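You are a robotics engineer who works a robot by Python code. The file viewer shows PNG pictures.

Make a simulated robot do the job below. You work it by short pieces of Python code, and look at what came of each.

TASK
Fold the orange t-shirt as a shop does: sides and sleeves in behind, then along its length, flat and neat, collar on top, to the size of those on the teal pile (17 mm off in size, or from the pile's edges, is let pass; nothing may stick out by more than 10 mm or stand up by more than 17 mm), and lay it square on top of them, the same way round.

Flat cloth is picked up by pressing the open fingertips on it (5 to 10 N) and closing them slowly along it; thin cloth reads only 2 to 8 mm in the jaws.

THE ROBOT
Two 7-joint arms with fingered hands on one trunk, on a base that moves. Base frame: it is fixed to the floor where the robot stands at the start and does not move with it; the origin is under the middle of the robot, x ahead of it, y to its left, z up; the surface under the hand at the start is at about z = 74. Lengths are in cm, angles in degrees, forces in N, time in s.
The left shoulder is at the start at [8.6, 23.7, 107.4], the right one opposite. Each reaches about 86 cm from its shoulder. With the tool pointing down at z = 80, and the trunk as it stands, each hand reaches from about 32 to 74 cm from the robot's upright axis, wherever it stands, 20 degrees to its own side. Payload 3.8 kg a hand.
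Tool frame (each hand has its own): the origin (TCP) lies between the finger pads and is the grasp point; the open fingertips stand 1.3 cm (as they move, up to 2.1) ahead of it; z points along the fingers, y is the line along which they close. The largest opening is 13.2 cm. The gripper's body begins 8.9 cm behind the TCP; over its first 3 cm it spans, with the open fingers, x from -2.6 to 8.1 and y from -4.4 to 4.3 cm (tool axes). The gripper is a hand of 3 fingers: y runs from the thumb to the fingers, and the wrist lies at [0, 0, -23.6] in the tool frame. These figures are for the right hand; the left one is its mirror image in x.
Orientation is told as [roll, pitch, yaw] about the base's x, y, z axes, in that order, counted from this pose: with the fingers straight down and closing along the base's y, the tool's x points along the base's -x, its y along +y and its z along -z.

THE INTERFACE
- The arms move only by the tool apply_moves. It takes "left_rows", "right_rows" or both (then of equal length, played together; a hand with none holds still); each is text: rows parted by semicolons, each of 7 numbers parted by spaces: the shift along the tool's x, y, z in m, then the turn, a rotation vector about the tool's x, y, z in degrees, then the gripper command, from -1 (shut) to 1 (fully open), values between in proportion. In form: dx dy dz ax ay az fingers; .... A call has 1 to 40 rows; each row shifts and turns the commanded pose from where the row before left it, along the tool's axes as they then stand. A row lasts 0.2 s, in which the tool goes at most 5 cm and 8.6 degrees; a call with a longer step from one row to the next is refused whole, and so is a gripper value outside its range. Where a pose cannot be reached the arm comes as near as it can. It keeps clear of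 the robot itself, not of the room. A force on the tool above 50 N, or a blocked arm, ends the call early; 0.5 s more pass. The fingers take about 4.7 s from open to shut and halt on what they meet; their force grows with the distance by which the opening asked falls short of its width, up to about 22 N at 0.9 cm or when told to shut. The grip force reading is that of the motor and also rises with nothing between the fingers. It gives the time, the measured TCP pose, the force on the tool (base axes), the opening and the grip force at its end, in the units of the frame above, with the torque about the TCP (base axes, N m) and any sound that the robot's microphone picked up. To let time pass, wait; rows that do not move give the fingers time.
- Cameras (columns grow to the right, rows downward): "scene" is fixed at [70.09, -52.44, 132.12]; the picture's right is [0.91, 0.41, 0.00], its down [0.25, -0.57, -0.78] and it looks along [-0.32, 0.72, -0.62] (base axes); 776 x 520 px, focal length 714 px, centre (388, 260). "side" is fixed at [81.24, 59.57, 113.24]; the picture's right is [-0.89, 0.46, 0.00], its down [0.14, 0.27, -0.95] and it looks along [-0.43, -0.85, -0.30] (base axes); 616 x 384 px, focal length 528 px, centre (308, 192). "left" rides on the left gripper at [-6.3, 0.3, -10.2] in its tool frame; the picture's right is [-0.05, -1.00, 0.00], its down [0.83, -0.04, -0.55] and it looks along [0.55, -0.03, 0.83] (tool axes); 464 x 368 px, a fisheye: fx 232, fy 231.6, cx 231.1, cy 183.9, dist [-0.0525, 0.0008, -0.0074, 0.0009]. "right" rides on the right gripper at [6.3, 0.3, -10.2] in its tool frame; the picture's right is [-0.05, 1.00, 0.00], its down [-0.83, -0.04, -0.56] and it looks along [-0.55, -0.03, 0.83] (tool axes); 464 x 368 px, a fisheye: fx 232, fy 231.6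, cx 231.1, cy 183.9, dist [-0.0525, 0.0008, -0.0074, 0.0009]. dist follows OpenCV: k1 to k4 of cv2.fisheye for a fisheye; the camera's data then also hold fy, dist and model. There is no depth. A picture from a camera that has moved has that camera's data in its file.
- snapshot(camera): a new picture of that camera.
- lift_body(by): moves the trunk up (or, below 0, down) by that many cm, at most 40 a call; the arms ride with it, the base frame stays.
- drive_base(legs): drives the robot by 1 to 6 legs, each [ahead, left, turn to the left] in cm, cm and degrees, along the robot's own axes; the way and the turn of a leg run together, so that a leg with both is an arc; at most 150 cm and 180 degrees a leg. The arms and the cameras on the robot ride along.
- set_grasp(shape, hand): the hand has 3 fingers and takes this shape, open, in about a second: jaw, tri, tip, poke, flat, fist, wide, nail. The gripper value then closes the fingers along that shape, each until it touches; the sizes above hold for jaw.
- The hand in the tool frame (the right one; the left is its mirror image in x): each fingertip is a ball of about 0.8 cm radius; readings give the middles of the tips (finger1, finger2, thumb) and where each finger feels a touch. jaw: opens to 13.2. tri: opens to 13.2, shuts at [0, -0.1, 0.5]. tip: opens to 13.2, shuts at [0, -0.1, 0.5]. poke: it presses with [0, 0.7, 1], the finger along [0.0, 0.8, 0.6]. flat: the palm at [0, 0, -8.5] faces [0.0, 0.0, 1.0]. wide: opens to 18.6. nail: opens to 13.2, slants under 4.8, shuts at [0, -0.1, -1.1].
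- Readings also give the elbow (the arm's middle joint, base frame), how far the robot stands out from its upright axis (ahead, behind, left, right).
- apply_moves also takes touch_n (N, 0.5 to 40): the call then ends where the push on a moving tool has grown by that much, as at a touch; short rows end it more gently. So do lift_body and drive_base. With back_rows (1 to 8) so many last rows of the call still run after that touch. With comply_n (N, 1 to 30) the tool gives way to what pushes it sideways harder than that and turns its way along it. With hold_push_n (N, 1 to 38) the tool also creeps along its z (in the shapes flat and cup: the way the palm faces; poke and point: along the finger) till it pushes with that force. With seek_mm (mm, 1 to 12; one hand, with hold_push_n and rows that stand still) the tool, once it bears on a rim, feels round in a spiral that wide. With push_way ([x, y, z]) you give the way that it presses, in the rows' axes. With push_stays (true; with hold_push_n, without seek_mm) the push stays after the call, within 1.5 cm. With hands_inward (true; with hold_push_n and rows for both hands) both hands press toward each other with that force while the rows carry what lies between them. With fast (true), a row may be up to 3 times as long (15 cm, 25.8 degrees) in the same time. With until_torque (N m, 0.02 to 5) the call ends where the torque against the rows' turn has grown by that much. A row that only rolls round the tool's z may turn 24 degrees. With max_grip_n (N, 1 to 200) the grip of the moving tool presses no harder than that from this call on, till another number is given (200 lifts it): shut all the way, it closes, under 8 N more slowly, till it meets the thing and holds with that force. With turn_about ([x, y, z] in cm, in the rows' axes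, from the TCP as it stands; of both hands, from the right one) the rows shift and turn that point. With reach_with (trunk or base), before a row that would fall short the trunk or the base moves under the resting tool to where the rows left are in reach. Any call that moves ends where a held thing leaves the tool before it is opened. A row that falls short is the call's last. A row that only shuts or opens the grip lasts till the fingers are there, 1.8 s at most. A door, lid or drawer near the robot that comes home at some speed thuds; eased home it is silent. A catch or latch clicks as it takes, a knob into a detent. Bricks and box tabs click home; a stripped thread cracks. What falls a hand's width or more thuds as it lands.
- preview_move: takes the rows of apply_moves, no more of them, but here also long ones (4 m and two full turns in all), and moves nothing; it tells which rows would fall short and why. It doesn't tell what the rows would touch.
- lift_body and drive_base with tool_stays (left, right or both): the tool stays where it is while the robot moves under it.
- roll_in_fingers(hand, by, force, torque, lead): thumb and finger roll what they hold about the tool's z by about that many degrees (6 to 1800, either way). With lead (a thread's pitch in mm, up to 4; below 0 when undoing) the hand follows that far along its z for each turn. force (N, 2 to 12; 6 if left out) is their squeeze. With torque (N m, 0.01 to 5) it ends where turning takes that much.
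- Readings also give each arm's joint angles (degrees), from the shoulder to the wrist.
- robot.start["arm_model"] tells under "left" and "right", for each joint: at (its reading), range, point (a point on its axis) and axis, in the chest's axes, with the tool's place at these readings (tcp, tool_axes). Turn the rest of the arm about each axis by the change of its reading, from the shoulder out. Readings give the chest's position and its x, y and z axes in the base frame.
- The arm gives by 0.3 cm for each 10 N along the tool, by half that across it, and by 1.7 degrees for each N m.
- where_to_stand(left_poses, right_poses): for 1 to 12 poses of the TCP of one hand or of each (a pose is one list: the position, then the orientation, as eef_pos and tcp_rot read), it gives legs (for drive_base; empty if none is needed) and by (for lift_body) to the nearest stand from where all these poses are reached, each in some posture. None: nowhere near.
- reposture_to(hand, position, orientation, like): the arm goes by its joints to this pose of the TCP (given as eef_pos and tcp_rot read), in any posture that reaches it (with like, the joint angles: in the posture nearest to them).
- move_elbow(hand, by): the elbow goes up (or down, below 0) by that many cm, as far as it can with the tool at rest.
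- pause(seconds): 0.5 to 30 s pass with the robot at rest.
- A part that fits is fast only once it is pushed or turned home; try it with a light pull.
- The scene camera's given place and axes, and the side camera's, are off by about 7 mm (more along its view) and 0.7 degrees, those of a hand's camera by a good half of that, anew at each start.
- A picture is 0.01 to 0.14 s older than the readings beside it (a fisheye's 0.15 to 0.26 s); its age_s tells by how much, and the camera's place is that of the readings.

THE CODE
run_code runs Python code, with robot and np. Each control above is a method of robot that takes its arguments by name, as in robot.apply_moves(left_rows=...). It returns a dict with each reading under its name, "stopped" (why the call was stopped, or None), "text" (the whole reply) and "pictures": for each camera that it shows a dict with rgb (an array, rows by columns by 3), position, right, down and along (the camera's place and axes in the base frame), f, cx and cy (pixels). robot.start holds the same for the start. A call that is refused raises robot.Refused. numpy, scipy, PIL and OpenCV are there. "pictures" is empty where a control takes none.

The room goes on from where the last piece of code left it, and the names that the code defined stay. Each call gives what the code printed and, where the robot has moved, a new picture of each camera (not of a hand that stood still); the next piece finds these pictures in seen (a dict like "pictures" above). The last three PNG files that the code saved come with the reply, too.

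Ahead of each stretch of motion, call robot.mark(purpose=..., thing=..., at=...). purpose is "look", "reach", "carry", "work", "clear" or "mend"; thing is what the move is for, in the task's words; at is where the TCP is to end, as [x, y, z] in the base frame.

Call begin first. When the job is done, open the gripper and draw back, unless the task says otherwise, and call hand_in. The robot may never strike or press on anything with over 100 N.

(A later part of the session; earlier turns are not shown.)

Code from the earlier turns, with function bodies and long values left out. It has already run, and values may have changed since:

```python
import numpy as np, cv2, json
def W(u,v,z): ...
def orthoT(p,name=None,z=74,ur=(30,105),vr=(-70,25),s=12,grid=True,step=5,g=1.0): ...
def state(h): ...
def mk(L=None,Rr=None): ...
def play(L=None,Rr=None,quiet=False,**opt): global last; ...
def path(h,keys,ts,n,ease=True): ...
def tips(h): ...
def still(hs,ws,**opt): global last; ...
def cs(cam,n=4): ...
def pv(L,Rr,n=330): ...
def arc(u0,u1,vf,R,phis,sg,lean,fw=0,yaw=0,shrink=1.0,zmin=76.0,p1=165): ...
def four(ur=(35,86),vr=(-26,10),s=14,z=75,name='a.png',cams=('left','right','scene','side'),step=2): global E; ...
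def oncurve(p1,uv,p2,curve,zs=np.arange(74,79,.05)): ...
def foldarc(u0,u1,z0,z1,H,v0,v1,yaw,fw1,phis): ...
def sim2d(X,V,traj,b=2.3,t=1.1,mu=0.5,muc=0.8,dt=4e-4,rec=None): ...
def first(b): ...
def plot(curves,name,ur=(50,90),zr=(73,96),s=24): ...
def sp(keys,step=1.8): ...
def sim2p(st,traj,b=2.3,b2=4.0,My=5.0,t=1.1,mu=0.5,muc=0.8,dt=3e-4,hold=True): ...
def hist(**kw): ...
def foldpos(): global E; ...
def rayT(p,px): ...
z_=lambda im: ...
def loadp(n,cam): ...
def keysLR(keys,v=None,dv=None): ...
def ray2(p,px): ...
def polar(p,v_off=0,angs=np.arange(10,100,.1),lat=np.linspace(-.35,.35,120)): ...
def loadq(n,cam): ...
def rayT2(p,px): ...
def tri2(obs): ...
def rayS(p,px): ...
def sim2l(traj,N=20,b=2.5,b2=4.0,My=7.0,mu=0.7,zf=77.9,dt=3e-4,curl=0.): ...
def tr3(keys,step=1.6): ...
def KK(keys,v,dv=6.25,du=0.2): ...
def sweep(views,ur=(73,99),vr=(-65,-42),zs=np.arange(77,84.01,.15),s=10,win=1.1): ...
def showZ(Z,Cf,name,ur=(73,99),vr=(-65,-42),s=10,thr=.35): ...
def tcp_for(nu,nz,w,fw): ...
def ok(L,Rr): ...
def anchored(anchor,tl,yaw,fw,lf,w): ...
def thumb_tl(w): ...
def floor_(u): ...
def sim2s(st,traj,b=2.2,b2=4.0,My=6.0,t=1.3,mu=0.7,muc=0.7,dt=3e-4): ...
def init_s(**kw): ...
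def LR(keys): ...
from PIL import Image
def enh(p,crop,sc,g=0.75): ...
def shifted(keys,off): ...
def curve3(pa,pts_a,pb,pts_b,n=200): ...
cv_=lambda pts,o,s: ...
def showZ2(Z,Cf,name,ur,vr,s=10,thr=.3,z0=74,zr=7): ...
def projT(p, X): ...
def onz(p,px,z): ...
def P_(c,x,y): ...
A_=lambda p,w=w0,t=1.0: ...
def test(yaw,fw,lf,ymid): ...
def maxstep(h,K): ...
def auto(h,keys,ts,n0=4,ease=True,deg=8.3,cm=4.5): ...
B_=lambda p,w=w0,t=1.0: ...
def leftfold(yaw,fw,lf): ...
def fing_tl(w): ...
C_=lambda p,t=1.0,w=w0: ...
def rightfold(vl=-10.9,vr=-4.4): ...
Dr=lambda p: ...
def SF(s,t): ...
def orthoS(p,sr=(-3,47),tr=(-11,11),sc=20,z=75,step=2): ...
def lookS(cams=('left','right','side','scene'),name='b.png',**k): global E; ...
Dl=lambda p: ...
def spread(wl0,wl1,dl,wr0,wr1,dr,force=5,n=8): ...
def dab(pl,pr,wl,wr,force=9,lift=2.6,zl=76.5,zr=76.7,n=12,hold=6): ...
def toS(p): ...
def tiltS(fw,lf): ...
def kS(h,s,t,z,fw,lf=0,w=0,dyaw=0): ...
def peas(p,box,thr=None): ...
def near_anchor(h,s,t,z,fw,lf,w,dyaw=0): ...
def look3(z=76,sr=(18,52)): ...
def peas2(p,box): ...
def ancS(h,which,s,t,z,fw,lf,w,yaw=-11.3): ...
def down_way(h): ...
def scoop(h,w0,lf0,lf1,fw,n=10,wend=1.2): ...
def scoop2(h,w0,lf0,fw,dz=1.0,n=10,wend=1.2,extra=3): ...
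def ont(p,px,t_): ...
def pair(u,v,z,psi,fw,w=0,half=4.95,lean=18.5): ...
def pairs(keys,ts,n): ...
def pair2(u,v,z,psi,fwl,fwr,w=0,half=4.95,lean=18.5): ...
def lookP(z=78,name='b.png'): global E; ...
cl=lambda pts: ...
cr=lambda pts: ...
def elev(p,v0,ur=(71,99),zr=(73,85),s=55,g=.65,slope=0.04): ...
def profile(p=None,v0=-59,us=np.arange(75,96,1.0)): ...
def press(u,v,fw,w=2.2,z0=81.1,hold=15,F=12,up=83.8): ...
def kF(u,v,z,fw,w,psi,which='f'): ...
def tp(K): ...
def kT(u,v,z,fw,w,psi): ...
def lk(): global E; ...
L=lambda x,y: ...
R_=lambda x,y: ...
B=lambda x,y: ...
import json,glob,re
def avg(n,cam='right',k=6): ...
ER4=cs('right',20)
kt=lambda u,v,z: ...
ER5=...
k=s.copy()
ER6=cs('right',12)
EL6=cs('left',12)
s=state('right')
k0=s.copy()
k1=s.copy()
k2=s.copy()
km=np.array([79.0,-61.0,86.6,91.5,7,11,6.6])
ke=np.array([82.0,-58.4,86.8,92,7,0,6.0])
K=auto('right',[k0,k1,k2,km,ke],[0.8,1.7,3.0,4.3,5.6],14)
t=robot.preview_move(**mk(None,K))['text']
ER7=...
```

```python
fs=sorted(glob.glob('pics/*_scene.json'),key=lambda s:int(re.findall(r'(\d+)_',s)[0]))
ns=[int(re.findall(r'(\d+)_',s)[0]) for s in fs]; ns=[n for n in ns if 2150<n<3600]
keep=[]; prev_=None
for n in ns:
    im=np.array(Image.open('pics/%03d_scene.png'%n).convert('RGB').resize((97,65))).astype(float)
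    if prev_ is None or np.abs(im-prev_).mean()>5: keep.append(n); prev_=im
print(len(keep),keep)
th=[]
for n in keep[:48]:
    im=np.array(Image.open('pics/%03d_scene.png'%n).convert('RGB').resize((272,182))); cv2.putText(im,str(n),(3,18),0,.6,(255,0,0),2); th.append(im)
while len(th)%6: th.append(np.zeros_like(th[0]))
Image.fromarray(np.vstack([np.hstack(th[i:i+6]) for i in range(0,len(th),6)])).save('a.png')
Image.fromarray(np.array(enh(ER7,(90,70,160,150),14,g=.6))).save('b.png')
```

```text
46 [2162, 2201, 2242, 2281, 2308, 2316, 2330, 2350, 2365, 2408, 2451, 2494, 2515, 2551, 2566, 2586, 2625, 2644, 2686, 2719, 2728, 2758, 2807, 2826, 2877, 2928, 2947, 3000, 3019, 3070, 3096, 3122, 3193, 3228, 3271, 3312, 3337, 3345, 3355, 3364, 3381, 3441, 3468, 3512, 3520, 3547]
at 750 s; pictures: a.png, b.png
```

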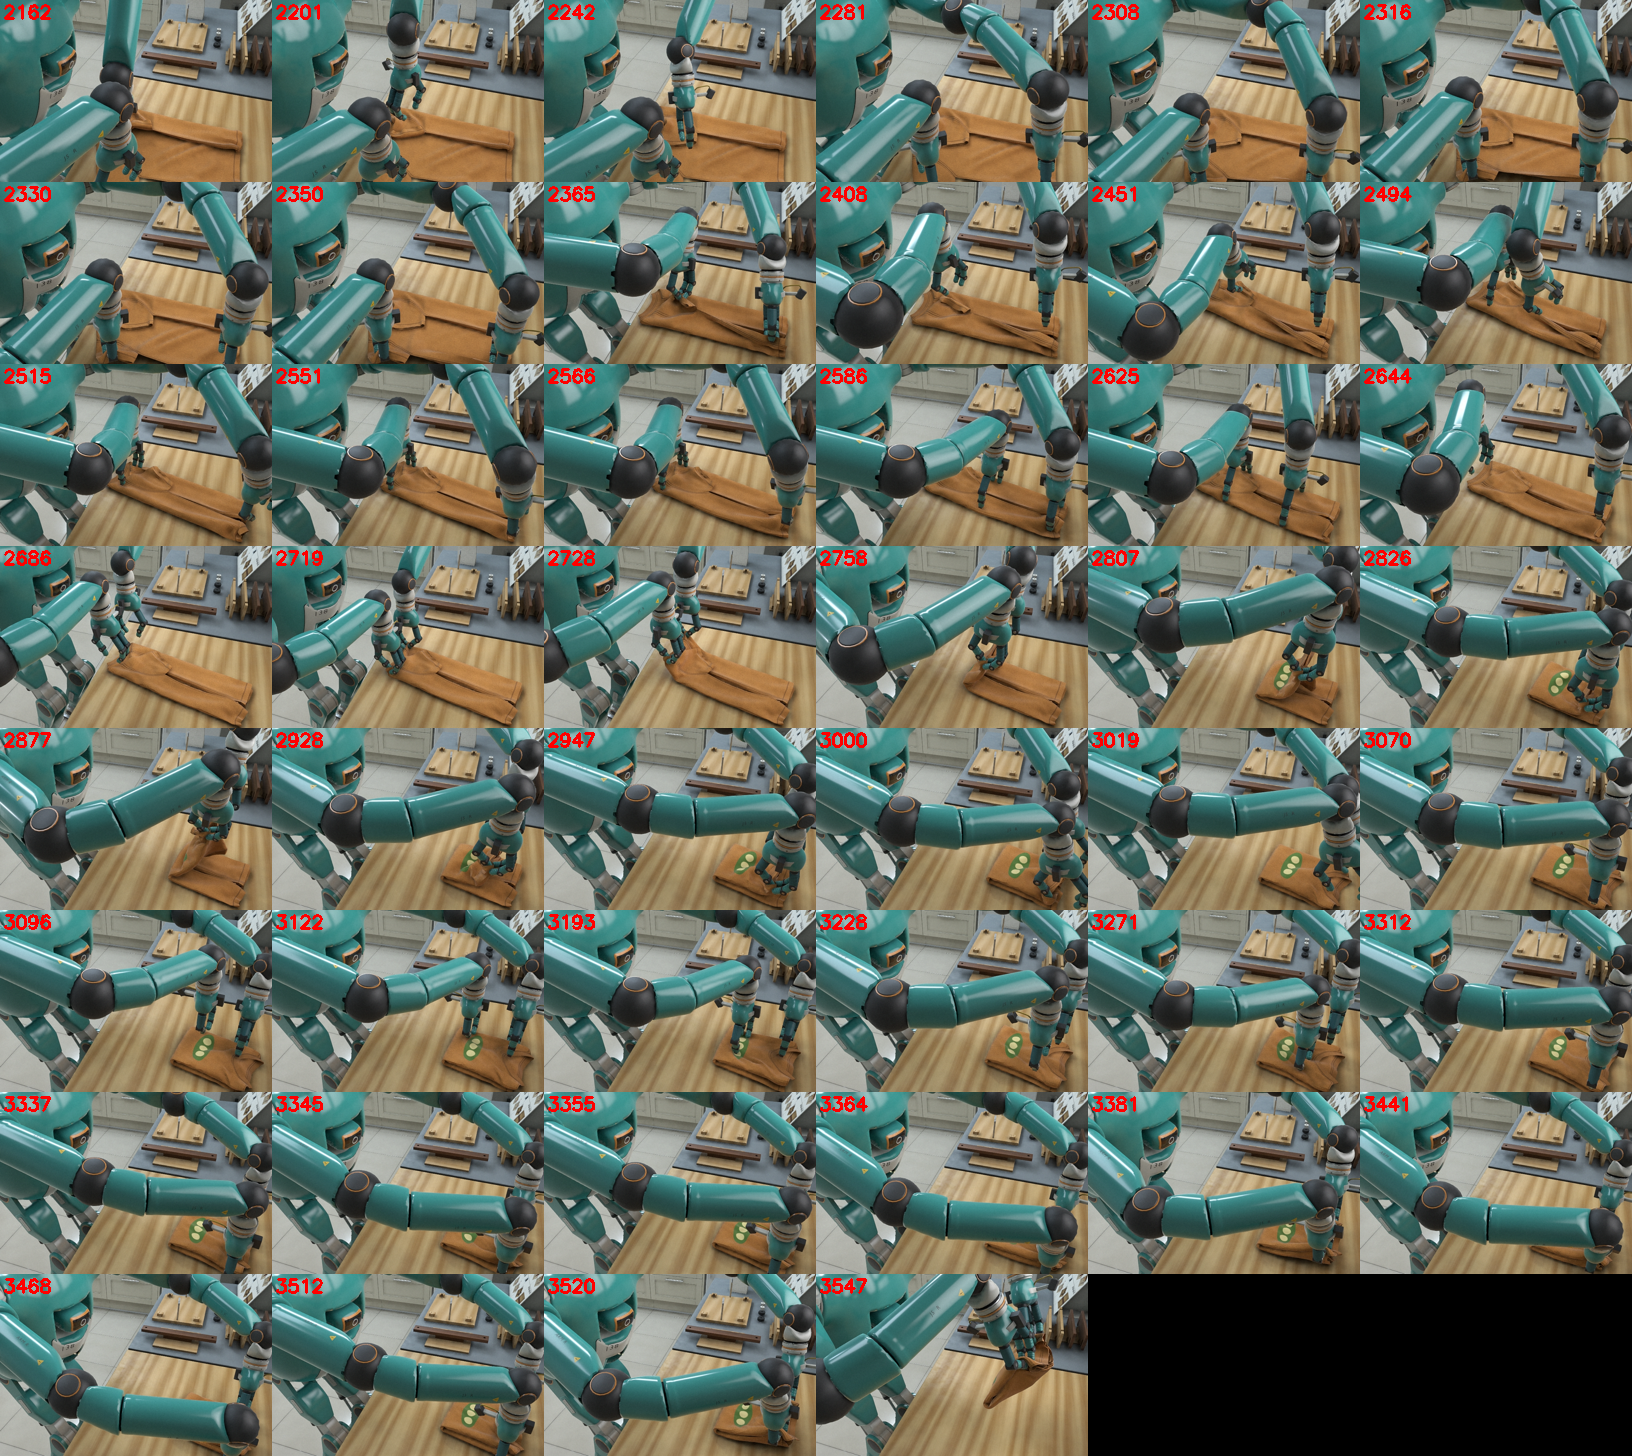

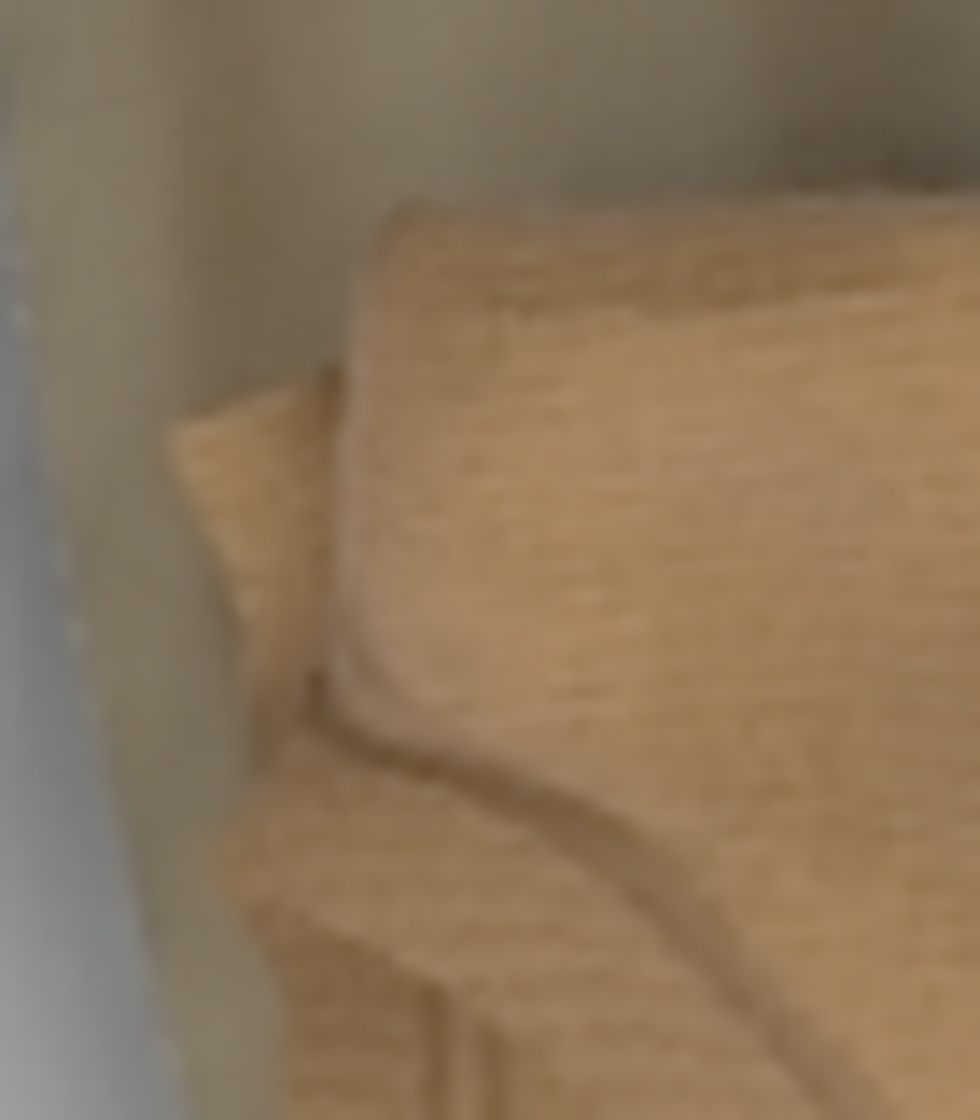

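```python
a=avg(2686,'scene',4); b=avg(2877,'scene',4); c=avg(3122,'scene',4); d=avg(3512,'scene',4)
im1=np.array(enh(a,(290,270,750,520),3.4,g=.8))
Image.fromarray(im1).save('a.png')
Image.fromarray(np.hstack([np.array(enh(p,(480,300,776,520),2.8,g=.8)) for p in (b,c)])).save('b.png')
```

```text
at 750 s; pictures: a.png, b.png
```

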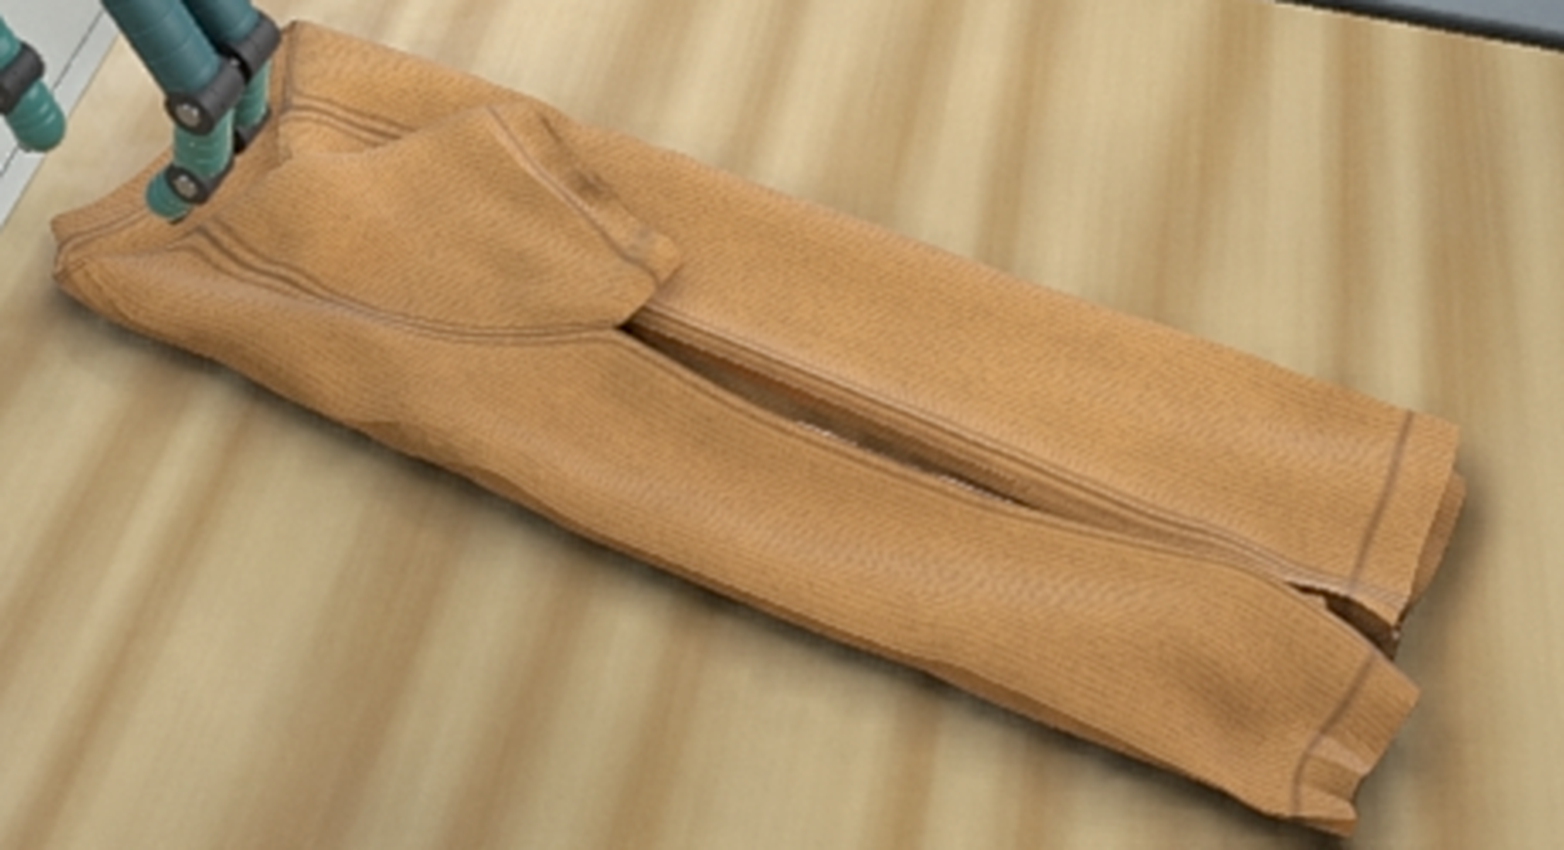

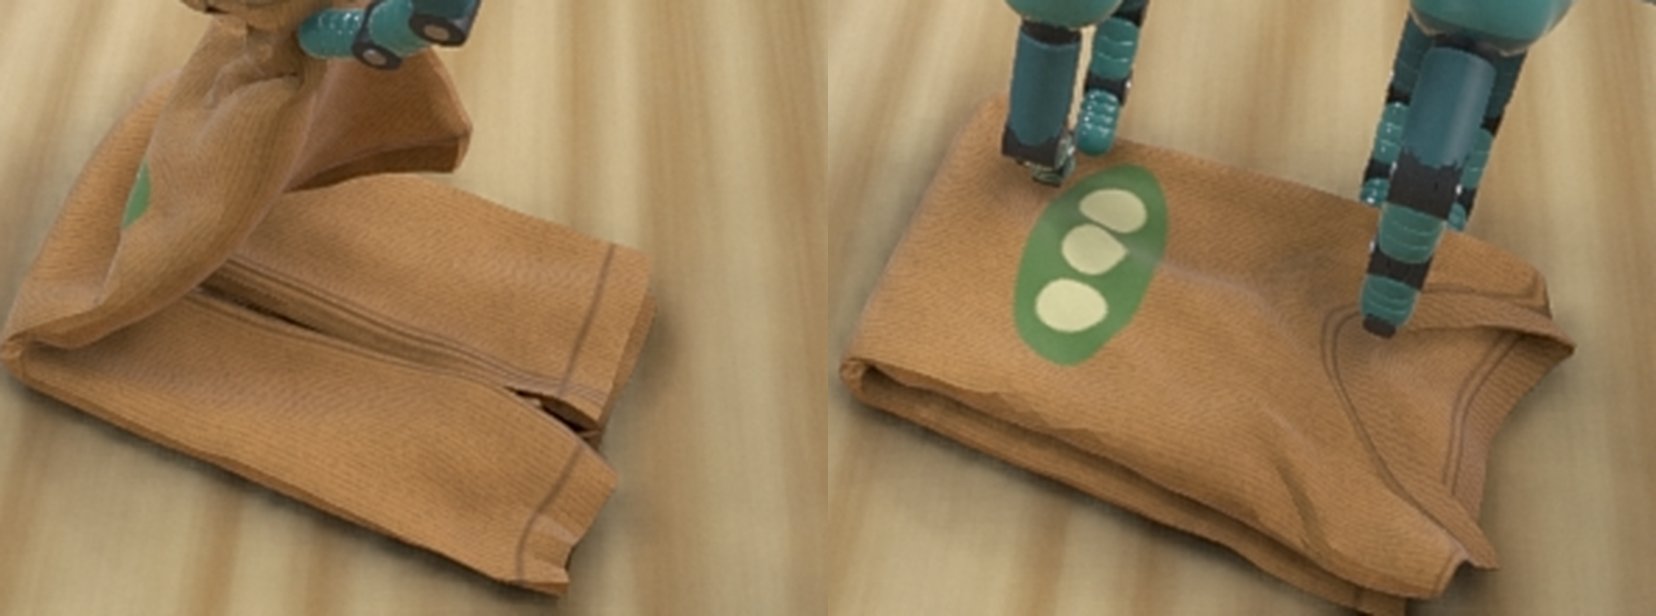

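```python
kA=kF(91.0,-60.0,80.2,27,2.2,0)
k1=kA.copy(); k1[2]+=2.4; k1[0]-=0.15
km=kT(88.3,-59.4,85.8,20,3.4,1)
K=auto('right',[km,k1,kA],[1.5,2.6,3.6],12); tp(K)
kB=kA.copy(); kB[2]-=0.7; kB[0]+=1.6; kB[1]+=0.7
t=robot.preview_move(**mk(None,np.vstack([K,kB])))['text']; print(t[:100])
if 'every row' in t:
    robot.mark(purpose='work',thing='orange t-shirt: stroke the right shoulder forward over the hem corner',at=[float(x) for x in W(*kB[:3])])
    r=play(None,K)
    if r['stopped'] is None and r['right_joint angles'][3]>30:
        r=still(['right'],[2.2]*6,hold_push_n=3.5,push_way=down_way('right')); print(tips('right'))
    ER8=cs('right',10)
    Image.fromarray(np.hstack([orthoT(p,ur=(80,100),vr=(-66,-42),s=32,z=79.2,step=2,g=0.6) for p in (ER7,ER8)])).save('c.png')
    Image.fromarray(np.array(enh(ER8,(150,70,330,220),7,g=.6))).save('b.png')
```

```text
[ 82.3 -58.5  86.6  92.2   7.5   0.3   5.8] [ 78.7 -58.6  85.6] [ 86.1 -58.3  86.7]
[ 83.3 -58.6  86.5  92.    9.7   0.3   5.4] [ 80.  -58.8  85.5] [ 86.9 -58.5  86.8]
[ 84.8 -58.9  86.4  91.7  13.    0.3   4.7] [ 81.9 -59.   85.2] [ 88.  -58.8  86.8]
[ 86.4 -59.1  86.2  91.4  16.4   0.3   4.1] [ 83.9 -59.2  84.9] [ 89.3 -59.1  86.6]
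[ 88.  -59.4  85.9  91.1  19.4   0.3   3.5] [ 85.8 -59.4  84.6] [ 90.6 -59.3  86.4]
[ 89.6 -59.6  85.4  90.7  22.5   0.3   3. ] [ 87.8 -59.6  84.1] [ 91.9 -59.6  86. ]
[ 91.3 -59.9  84.7  90.2  25.5   0.1   2.5] [ 89.7 -59.9  83.5] [ 93.4 -59.9  85.3]
[ 92.3 -60.   83.9  90.   27.    0.    2.2] [ 90.8 -60.   82.7] [ 94.2 -60.   84.5]
[ 92.4 -60.   83.1  90.   27.    0.    2.2] [ 90.9 -60.   81.9] [ 94.3 -60.   83.7]
[ 92.4 -60.   82.3  90.   27.    0.    2.2] [ 91. -60.  81.] [ 94.3 -60.   82.8]
[ 92.4 -60.   81.7  90.   27.    0.    2.2] [ 91.  -60.   80.5] [ 94.3 -60.   82.3]
[ 92.4 -60.   81.5  90.   27.    0.    2.2] [ 91.  -60.   80.2] [ 94.3 -60.   82. ]
every row is in reach
right fingertips at the last pose, as now bent (base frame): [[97.0, -50.0, 78
t 753.1 stopped None
  left [ 84.  -31.   79.3  89.8   7.9 -24.9] w 8.85 gf 0.1 F [0.0, -0.3, 0.2] q [110, 49, -91, 61, -60, 55, 26]
  right [ 92.4 -59.9  81.4  90.1  27.    0.2] w 2.16 gf 0.1 F [0.3, -0.6, 0.2] q [98, 41, -57, 55, 60, -70, -145]
   > stops so far: 3
t 754.7 stopped None
  left [ 84.  -31.   79.3  89.8   7.9 -24.9] w 8.85 gf 0.1 F [-0.1, -0.6, 0.3] q [110, 49, -91, 61, -60, 55, 26]
  right [ 92.4 -59.9  80.8  90.1  26.9   0.2] w 2.19 gf 0.1 F [0.3, -0.7, 2.1] q [98, 41, -57, 55, 60, -69, -145]
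   > stops so far: 3
[[ 90.95 -61.06  79.58]
 [ 91.13 -58.69  79.5 ]
 [ 94.24 -59.88  81.32]]
at 755 s; pictures: scene, right, side, c.png, b.png
```

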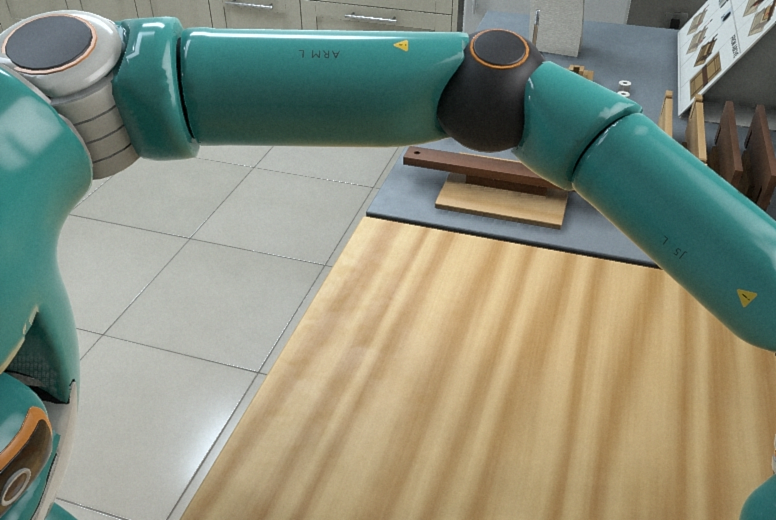

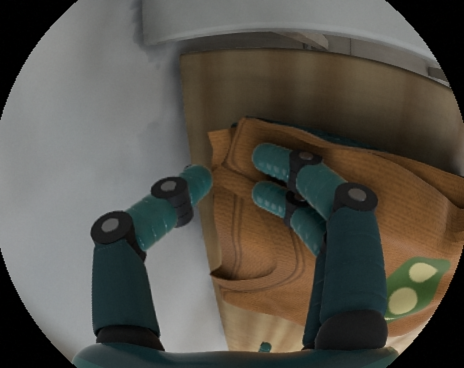

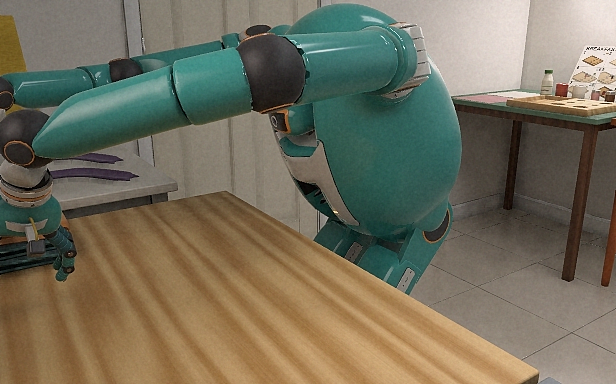

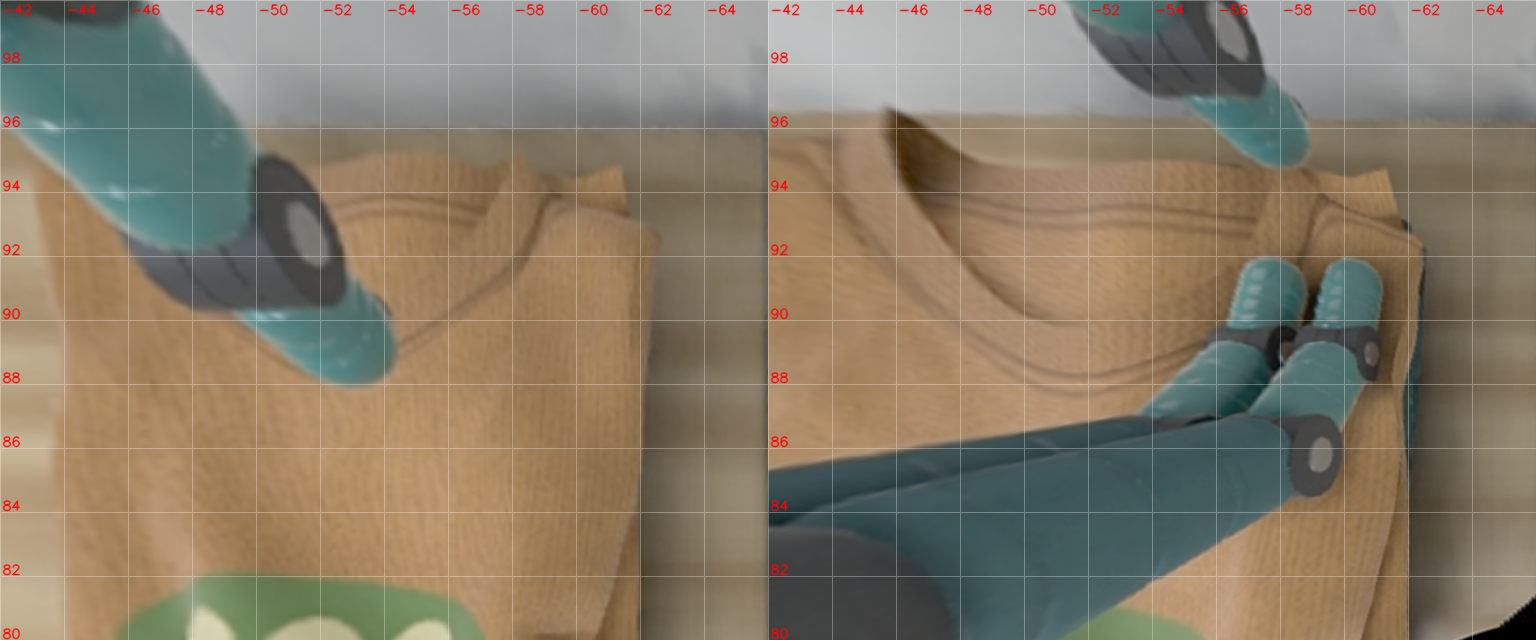

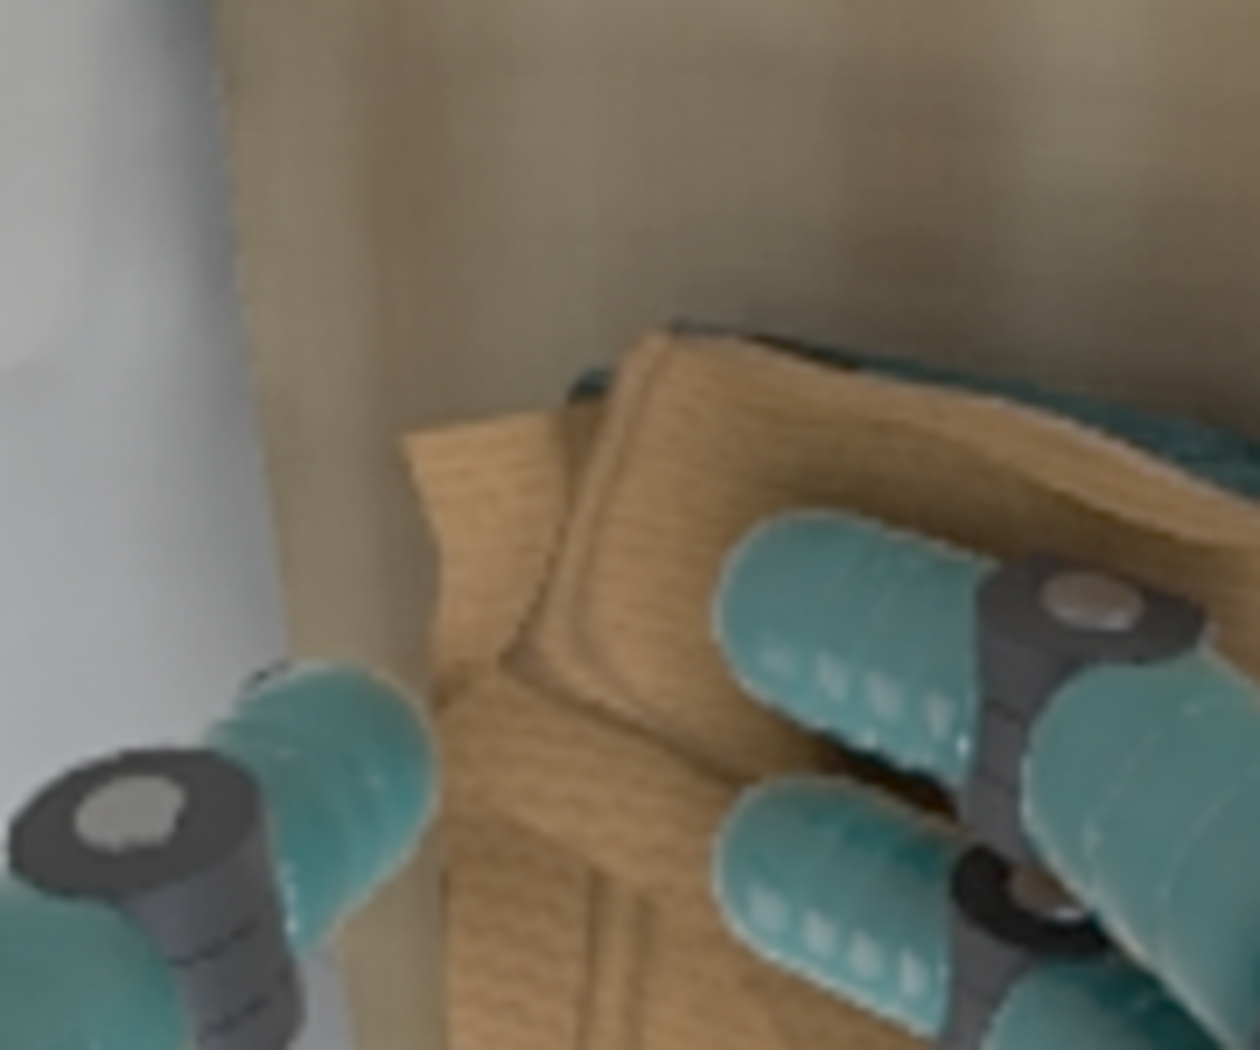

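```python
s=state('right'); k=s.copy(); k[0]+=1.6; k[1]+=0.7
K=path('right',[k],[1],8)
t=robot.preview_move(**mk(None,K))['text']; print(t[:100])
r=play(None,K,hold_push_n=2.5,push_way=down_way('right')); print(tips('right'))
ER9=cs('right',10); EL9=cs('left',10)
Image.fromarray(np.hstack([orthoT(p,ur=(80,100),vr=(-66,-42),s=32,z=79.2,step=2,g=0.6) for p in (ER8,ER9)])).save('c.png')
Image.fromarray(np.array(enh(ER9,(150,70,330,220),7,g=.6))).save('b.png')
Image.fromarray(np.vstack([elev(EL9,-45,zr=(73,86),s=50),elev(EL9,-59,zr=(73,86),s=50)])).save('a.png')
```

```text
every row is in reach
right fingertips at the last pose, as now bent (base frame): [[98.7, -49.8, 79
t 756.9 stopped None
  left [ 83.9 -31.   79.3  89.8   7.9 -24.9] w 8.85 gf 0.0 F [0.2, -0.5, 0.1] q [110, 49, -91, 61, -60, 55, 26]
  right [ 94.  -59.3  80.7  90.1  26.8  -0.1] w 2.22 gf 0.1 F [-1.0, -1.3, 1.4] q [100, 36, -57, 46, 60, -68, -149]
   > stops so far: 3
[[ 92.52 -60.43  79.47]
 [ 92.56 -58.05  79.38]
 [ 95.82 -59.24  81.19]]
at 757 s; pictures: scene, right, side, c.png, b.png, a.png
```

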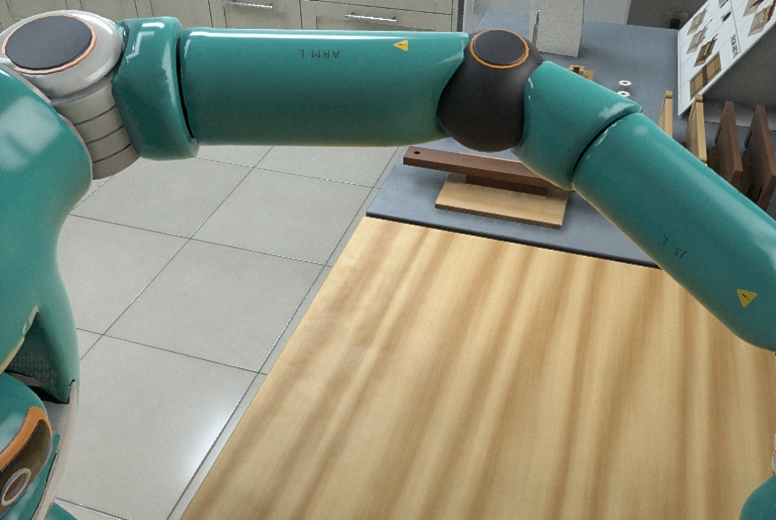

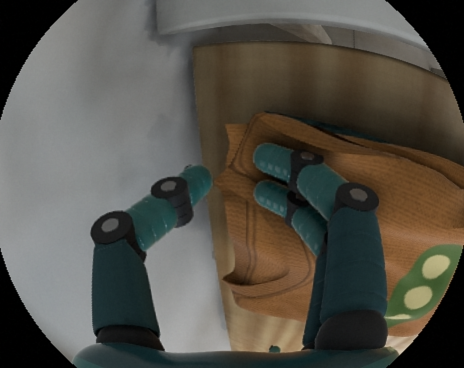

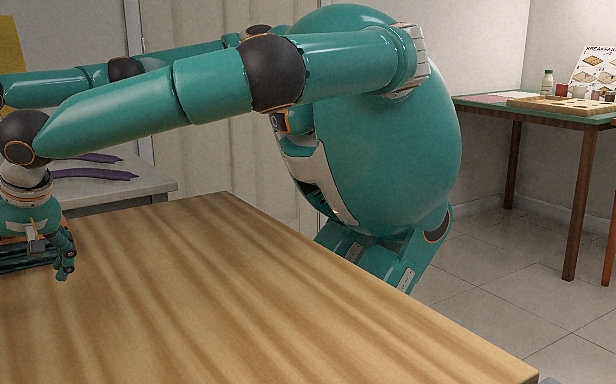

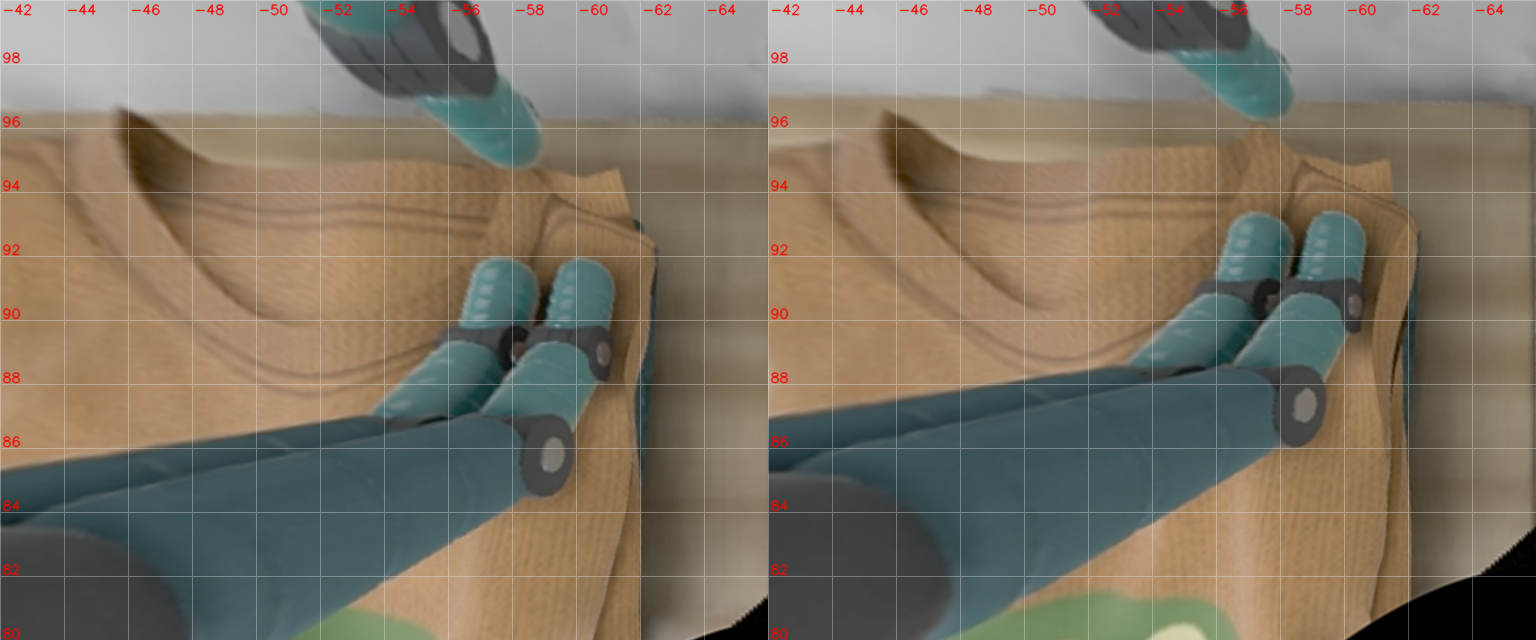

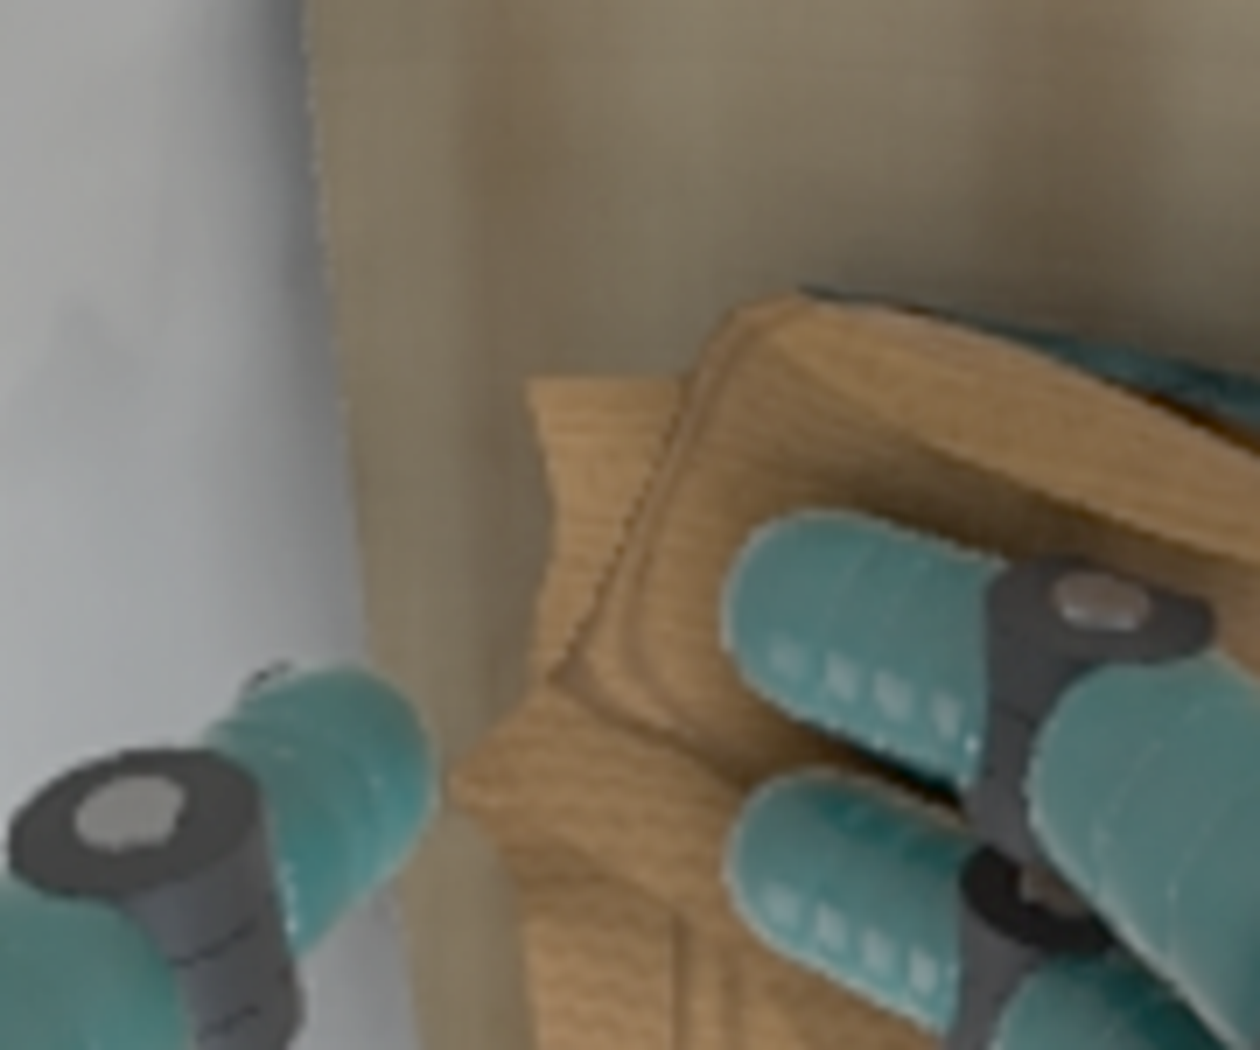

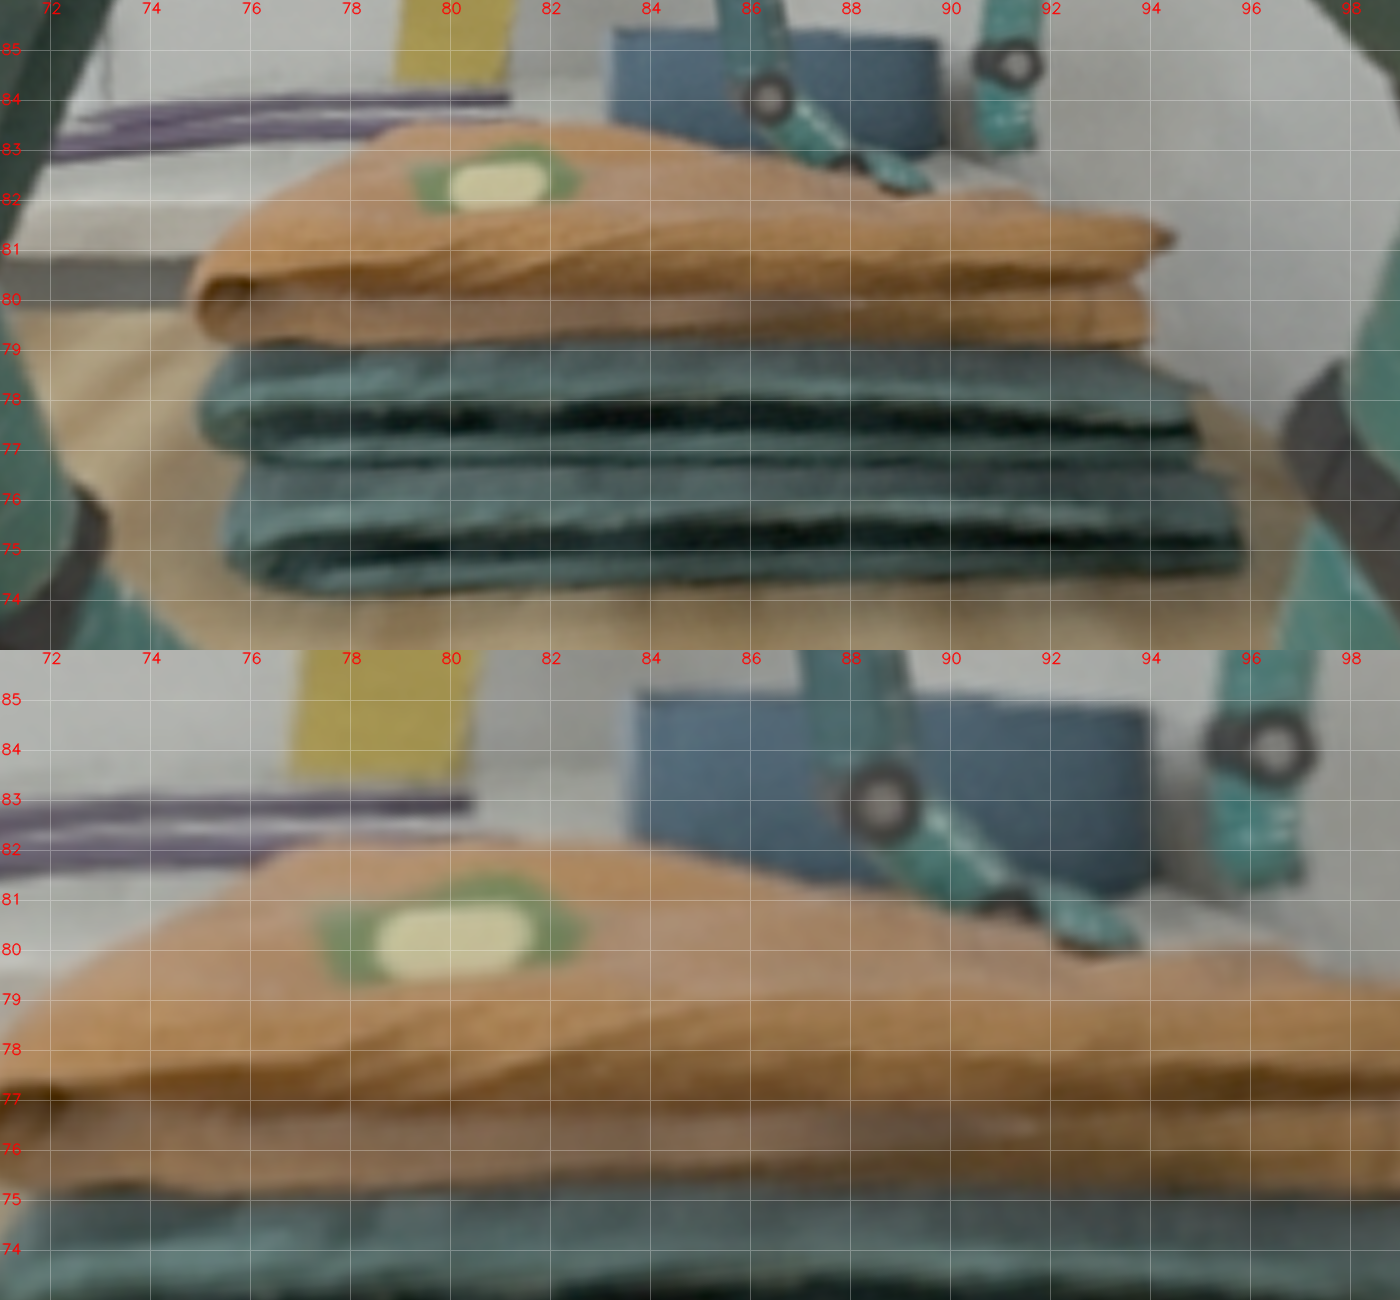

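```python
s=state('right'); k=s.copy(); k[0]+=1.1; k[1]-=0.1; k[4]+=2.5; k[2]+=0.05
K=path('right',[k],[1],7)
t=robot.preview_move(**mk(None,K))['text']; print(t[:100])
r=play(None,K,hold_push_n=3.5,push_way=down_way('right')); print(tips('right'))
ER10=cs('right',10); EL9=cs('left',10)
Image.fromarray(np.hstack([orthoT(p,ur=(80,100),vr=(-66,-42),s=32,z=79.2,step=2,g=0.6) for p in (ER9,ER10)])).save('c.png')
Image.fromarray(np.array(enh(ER10,(150,70,330,220),7,g=.6))).save('b.png')
Image.fromarray(np.vstack([elev(EL9,-45,zr=(73,86),s=50),elev(EL9,-59,zr=(73,86),s=50)])).save('a.png')
```

```text
every row is in reach
right fingertips at the last pose, as now bent (base frame): [[99.9, -49.8, 79
t 758.7 stopped None
  left [ 83.9 -31.   79.4  89.8   7.9 -24.9] w 8.85 gf 0.0 F [-0.3, -0.3, -0.1] q [110, 49, -91, 61, -60, 55, 26]
  right [ 95.  -59.3  80.6  90.4  29.2  -0. ] w 2.16 gf 0.0 F [-1.7, -0.9, 3.1] q [100, 35, -58, 44, 59, -64, -150]
   > stops so far: 3
[[ 93.64 -60.48  79.28]
 [ 93.68 -58.1   79.18]
 [ 96.86 -59.28  81.13]]
at 759 s; pictures: scene, right, side, c.png, b.png, a.png
```

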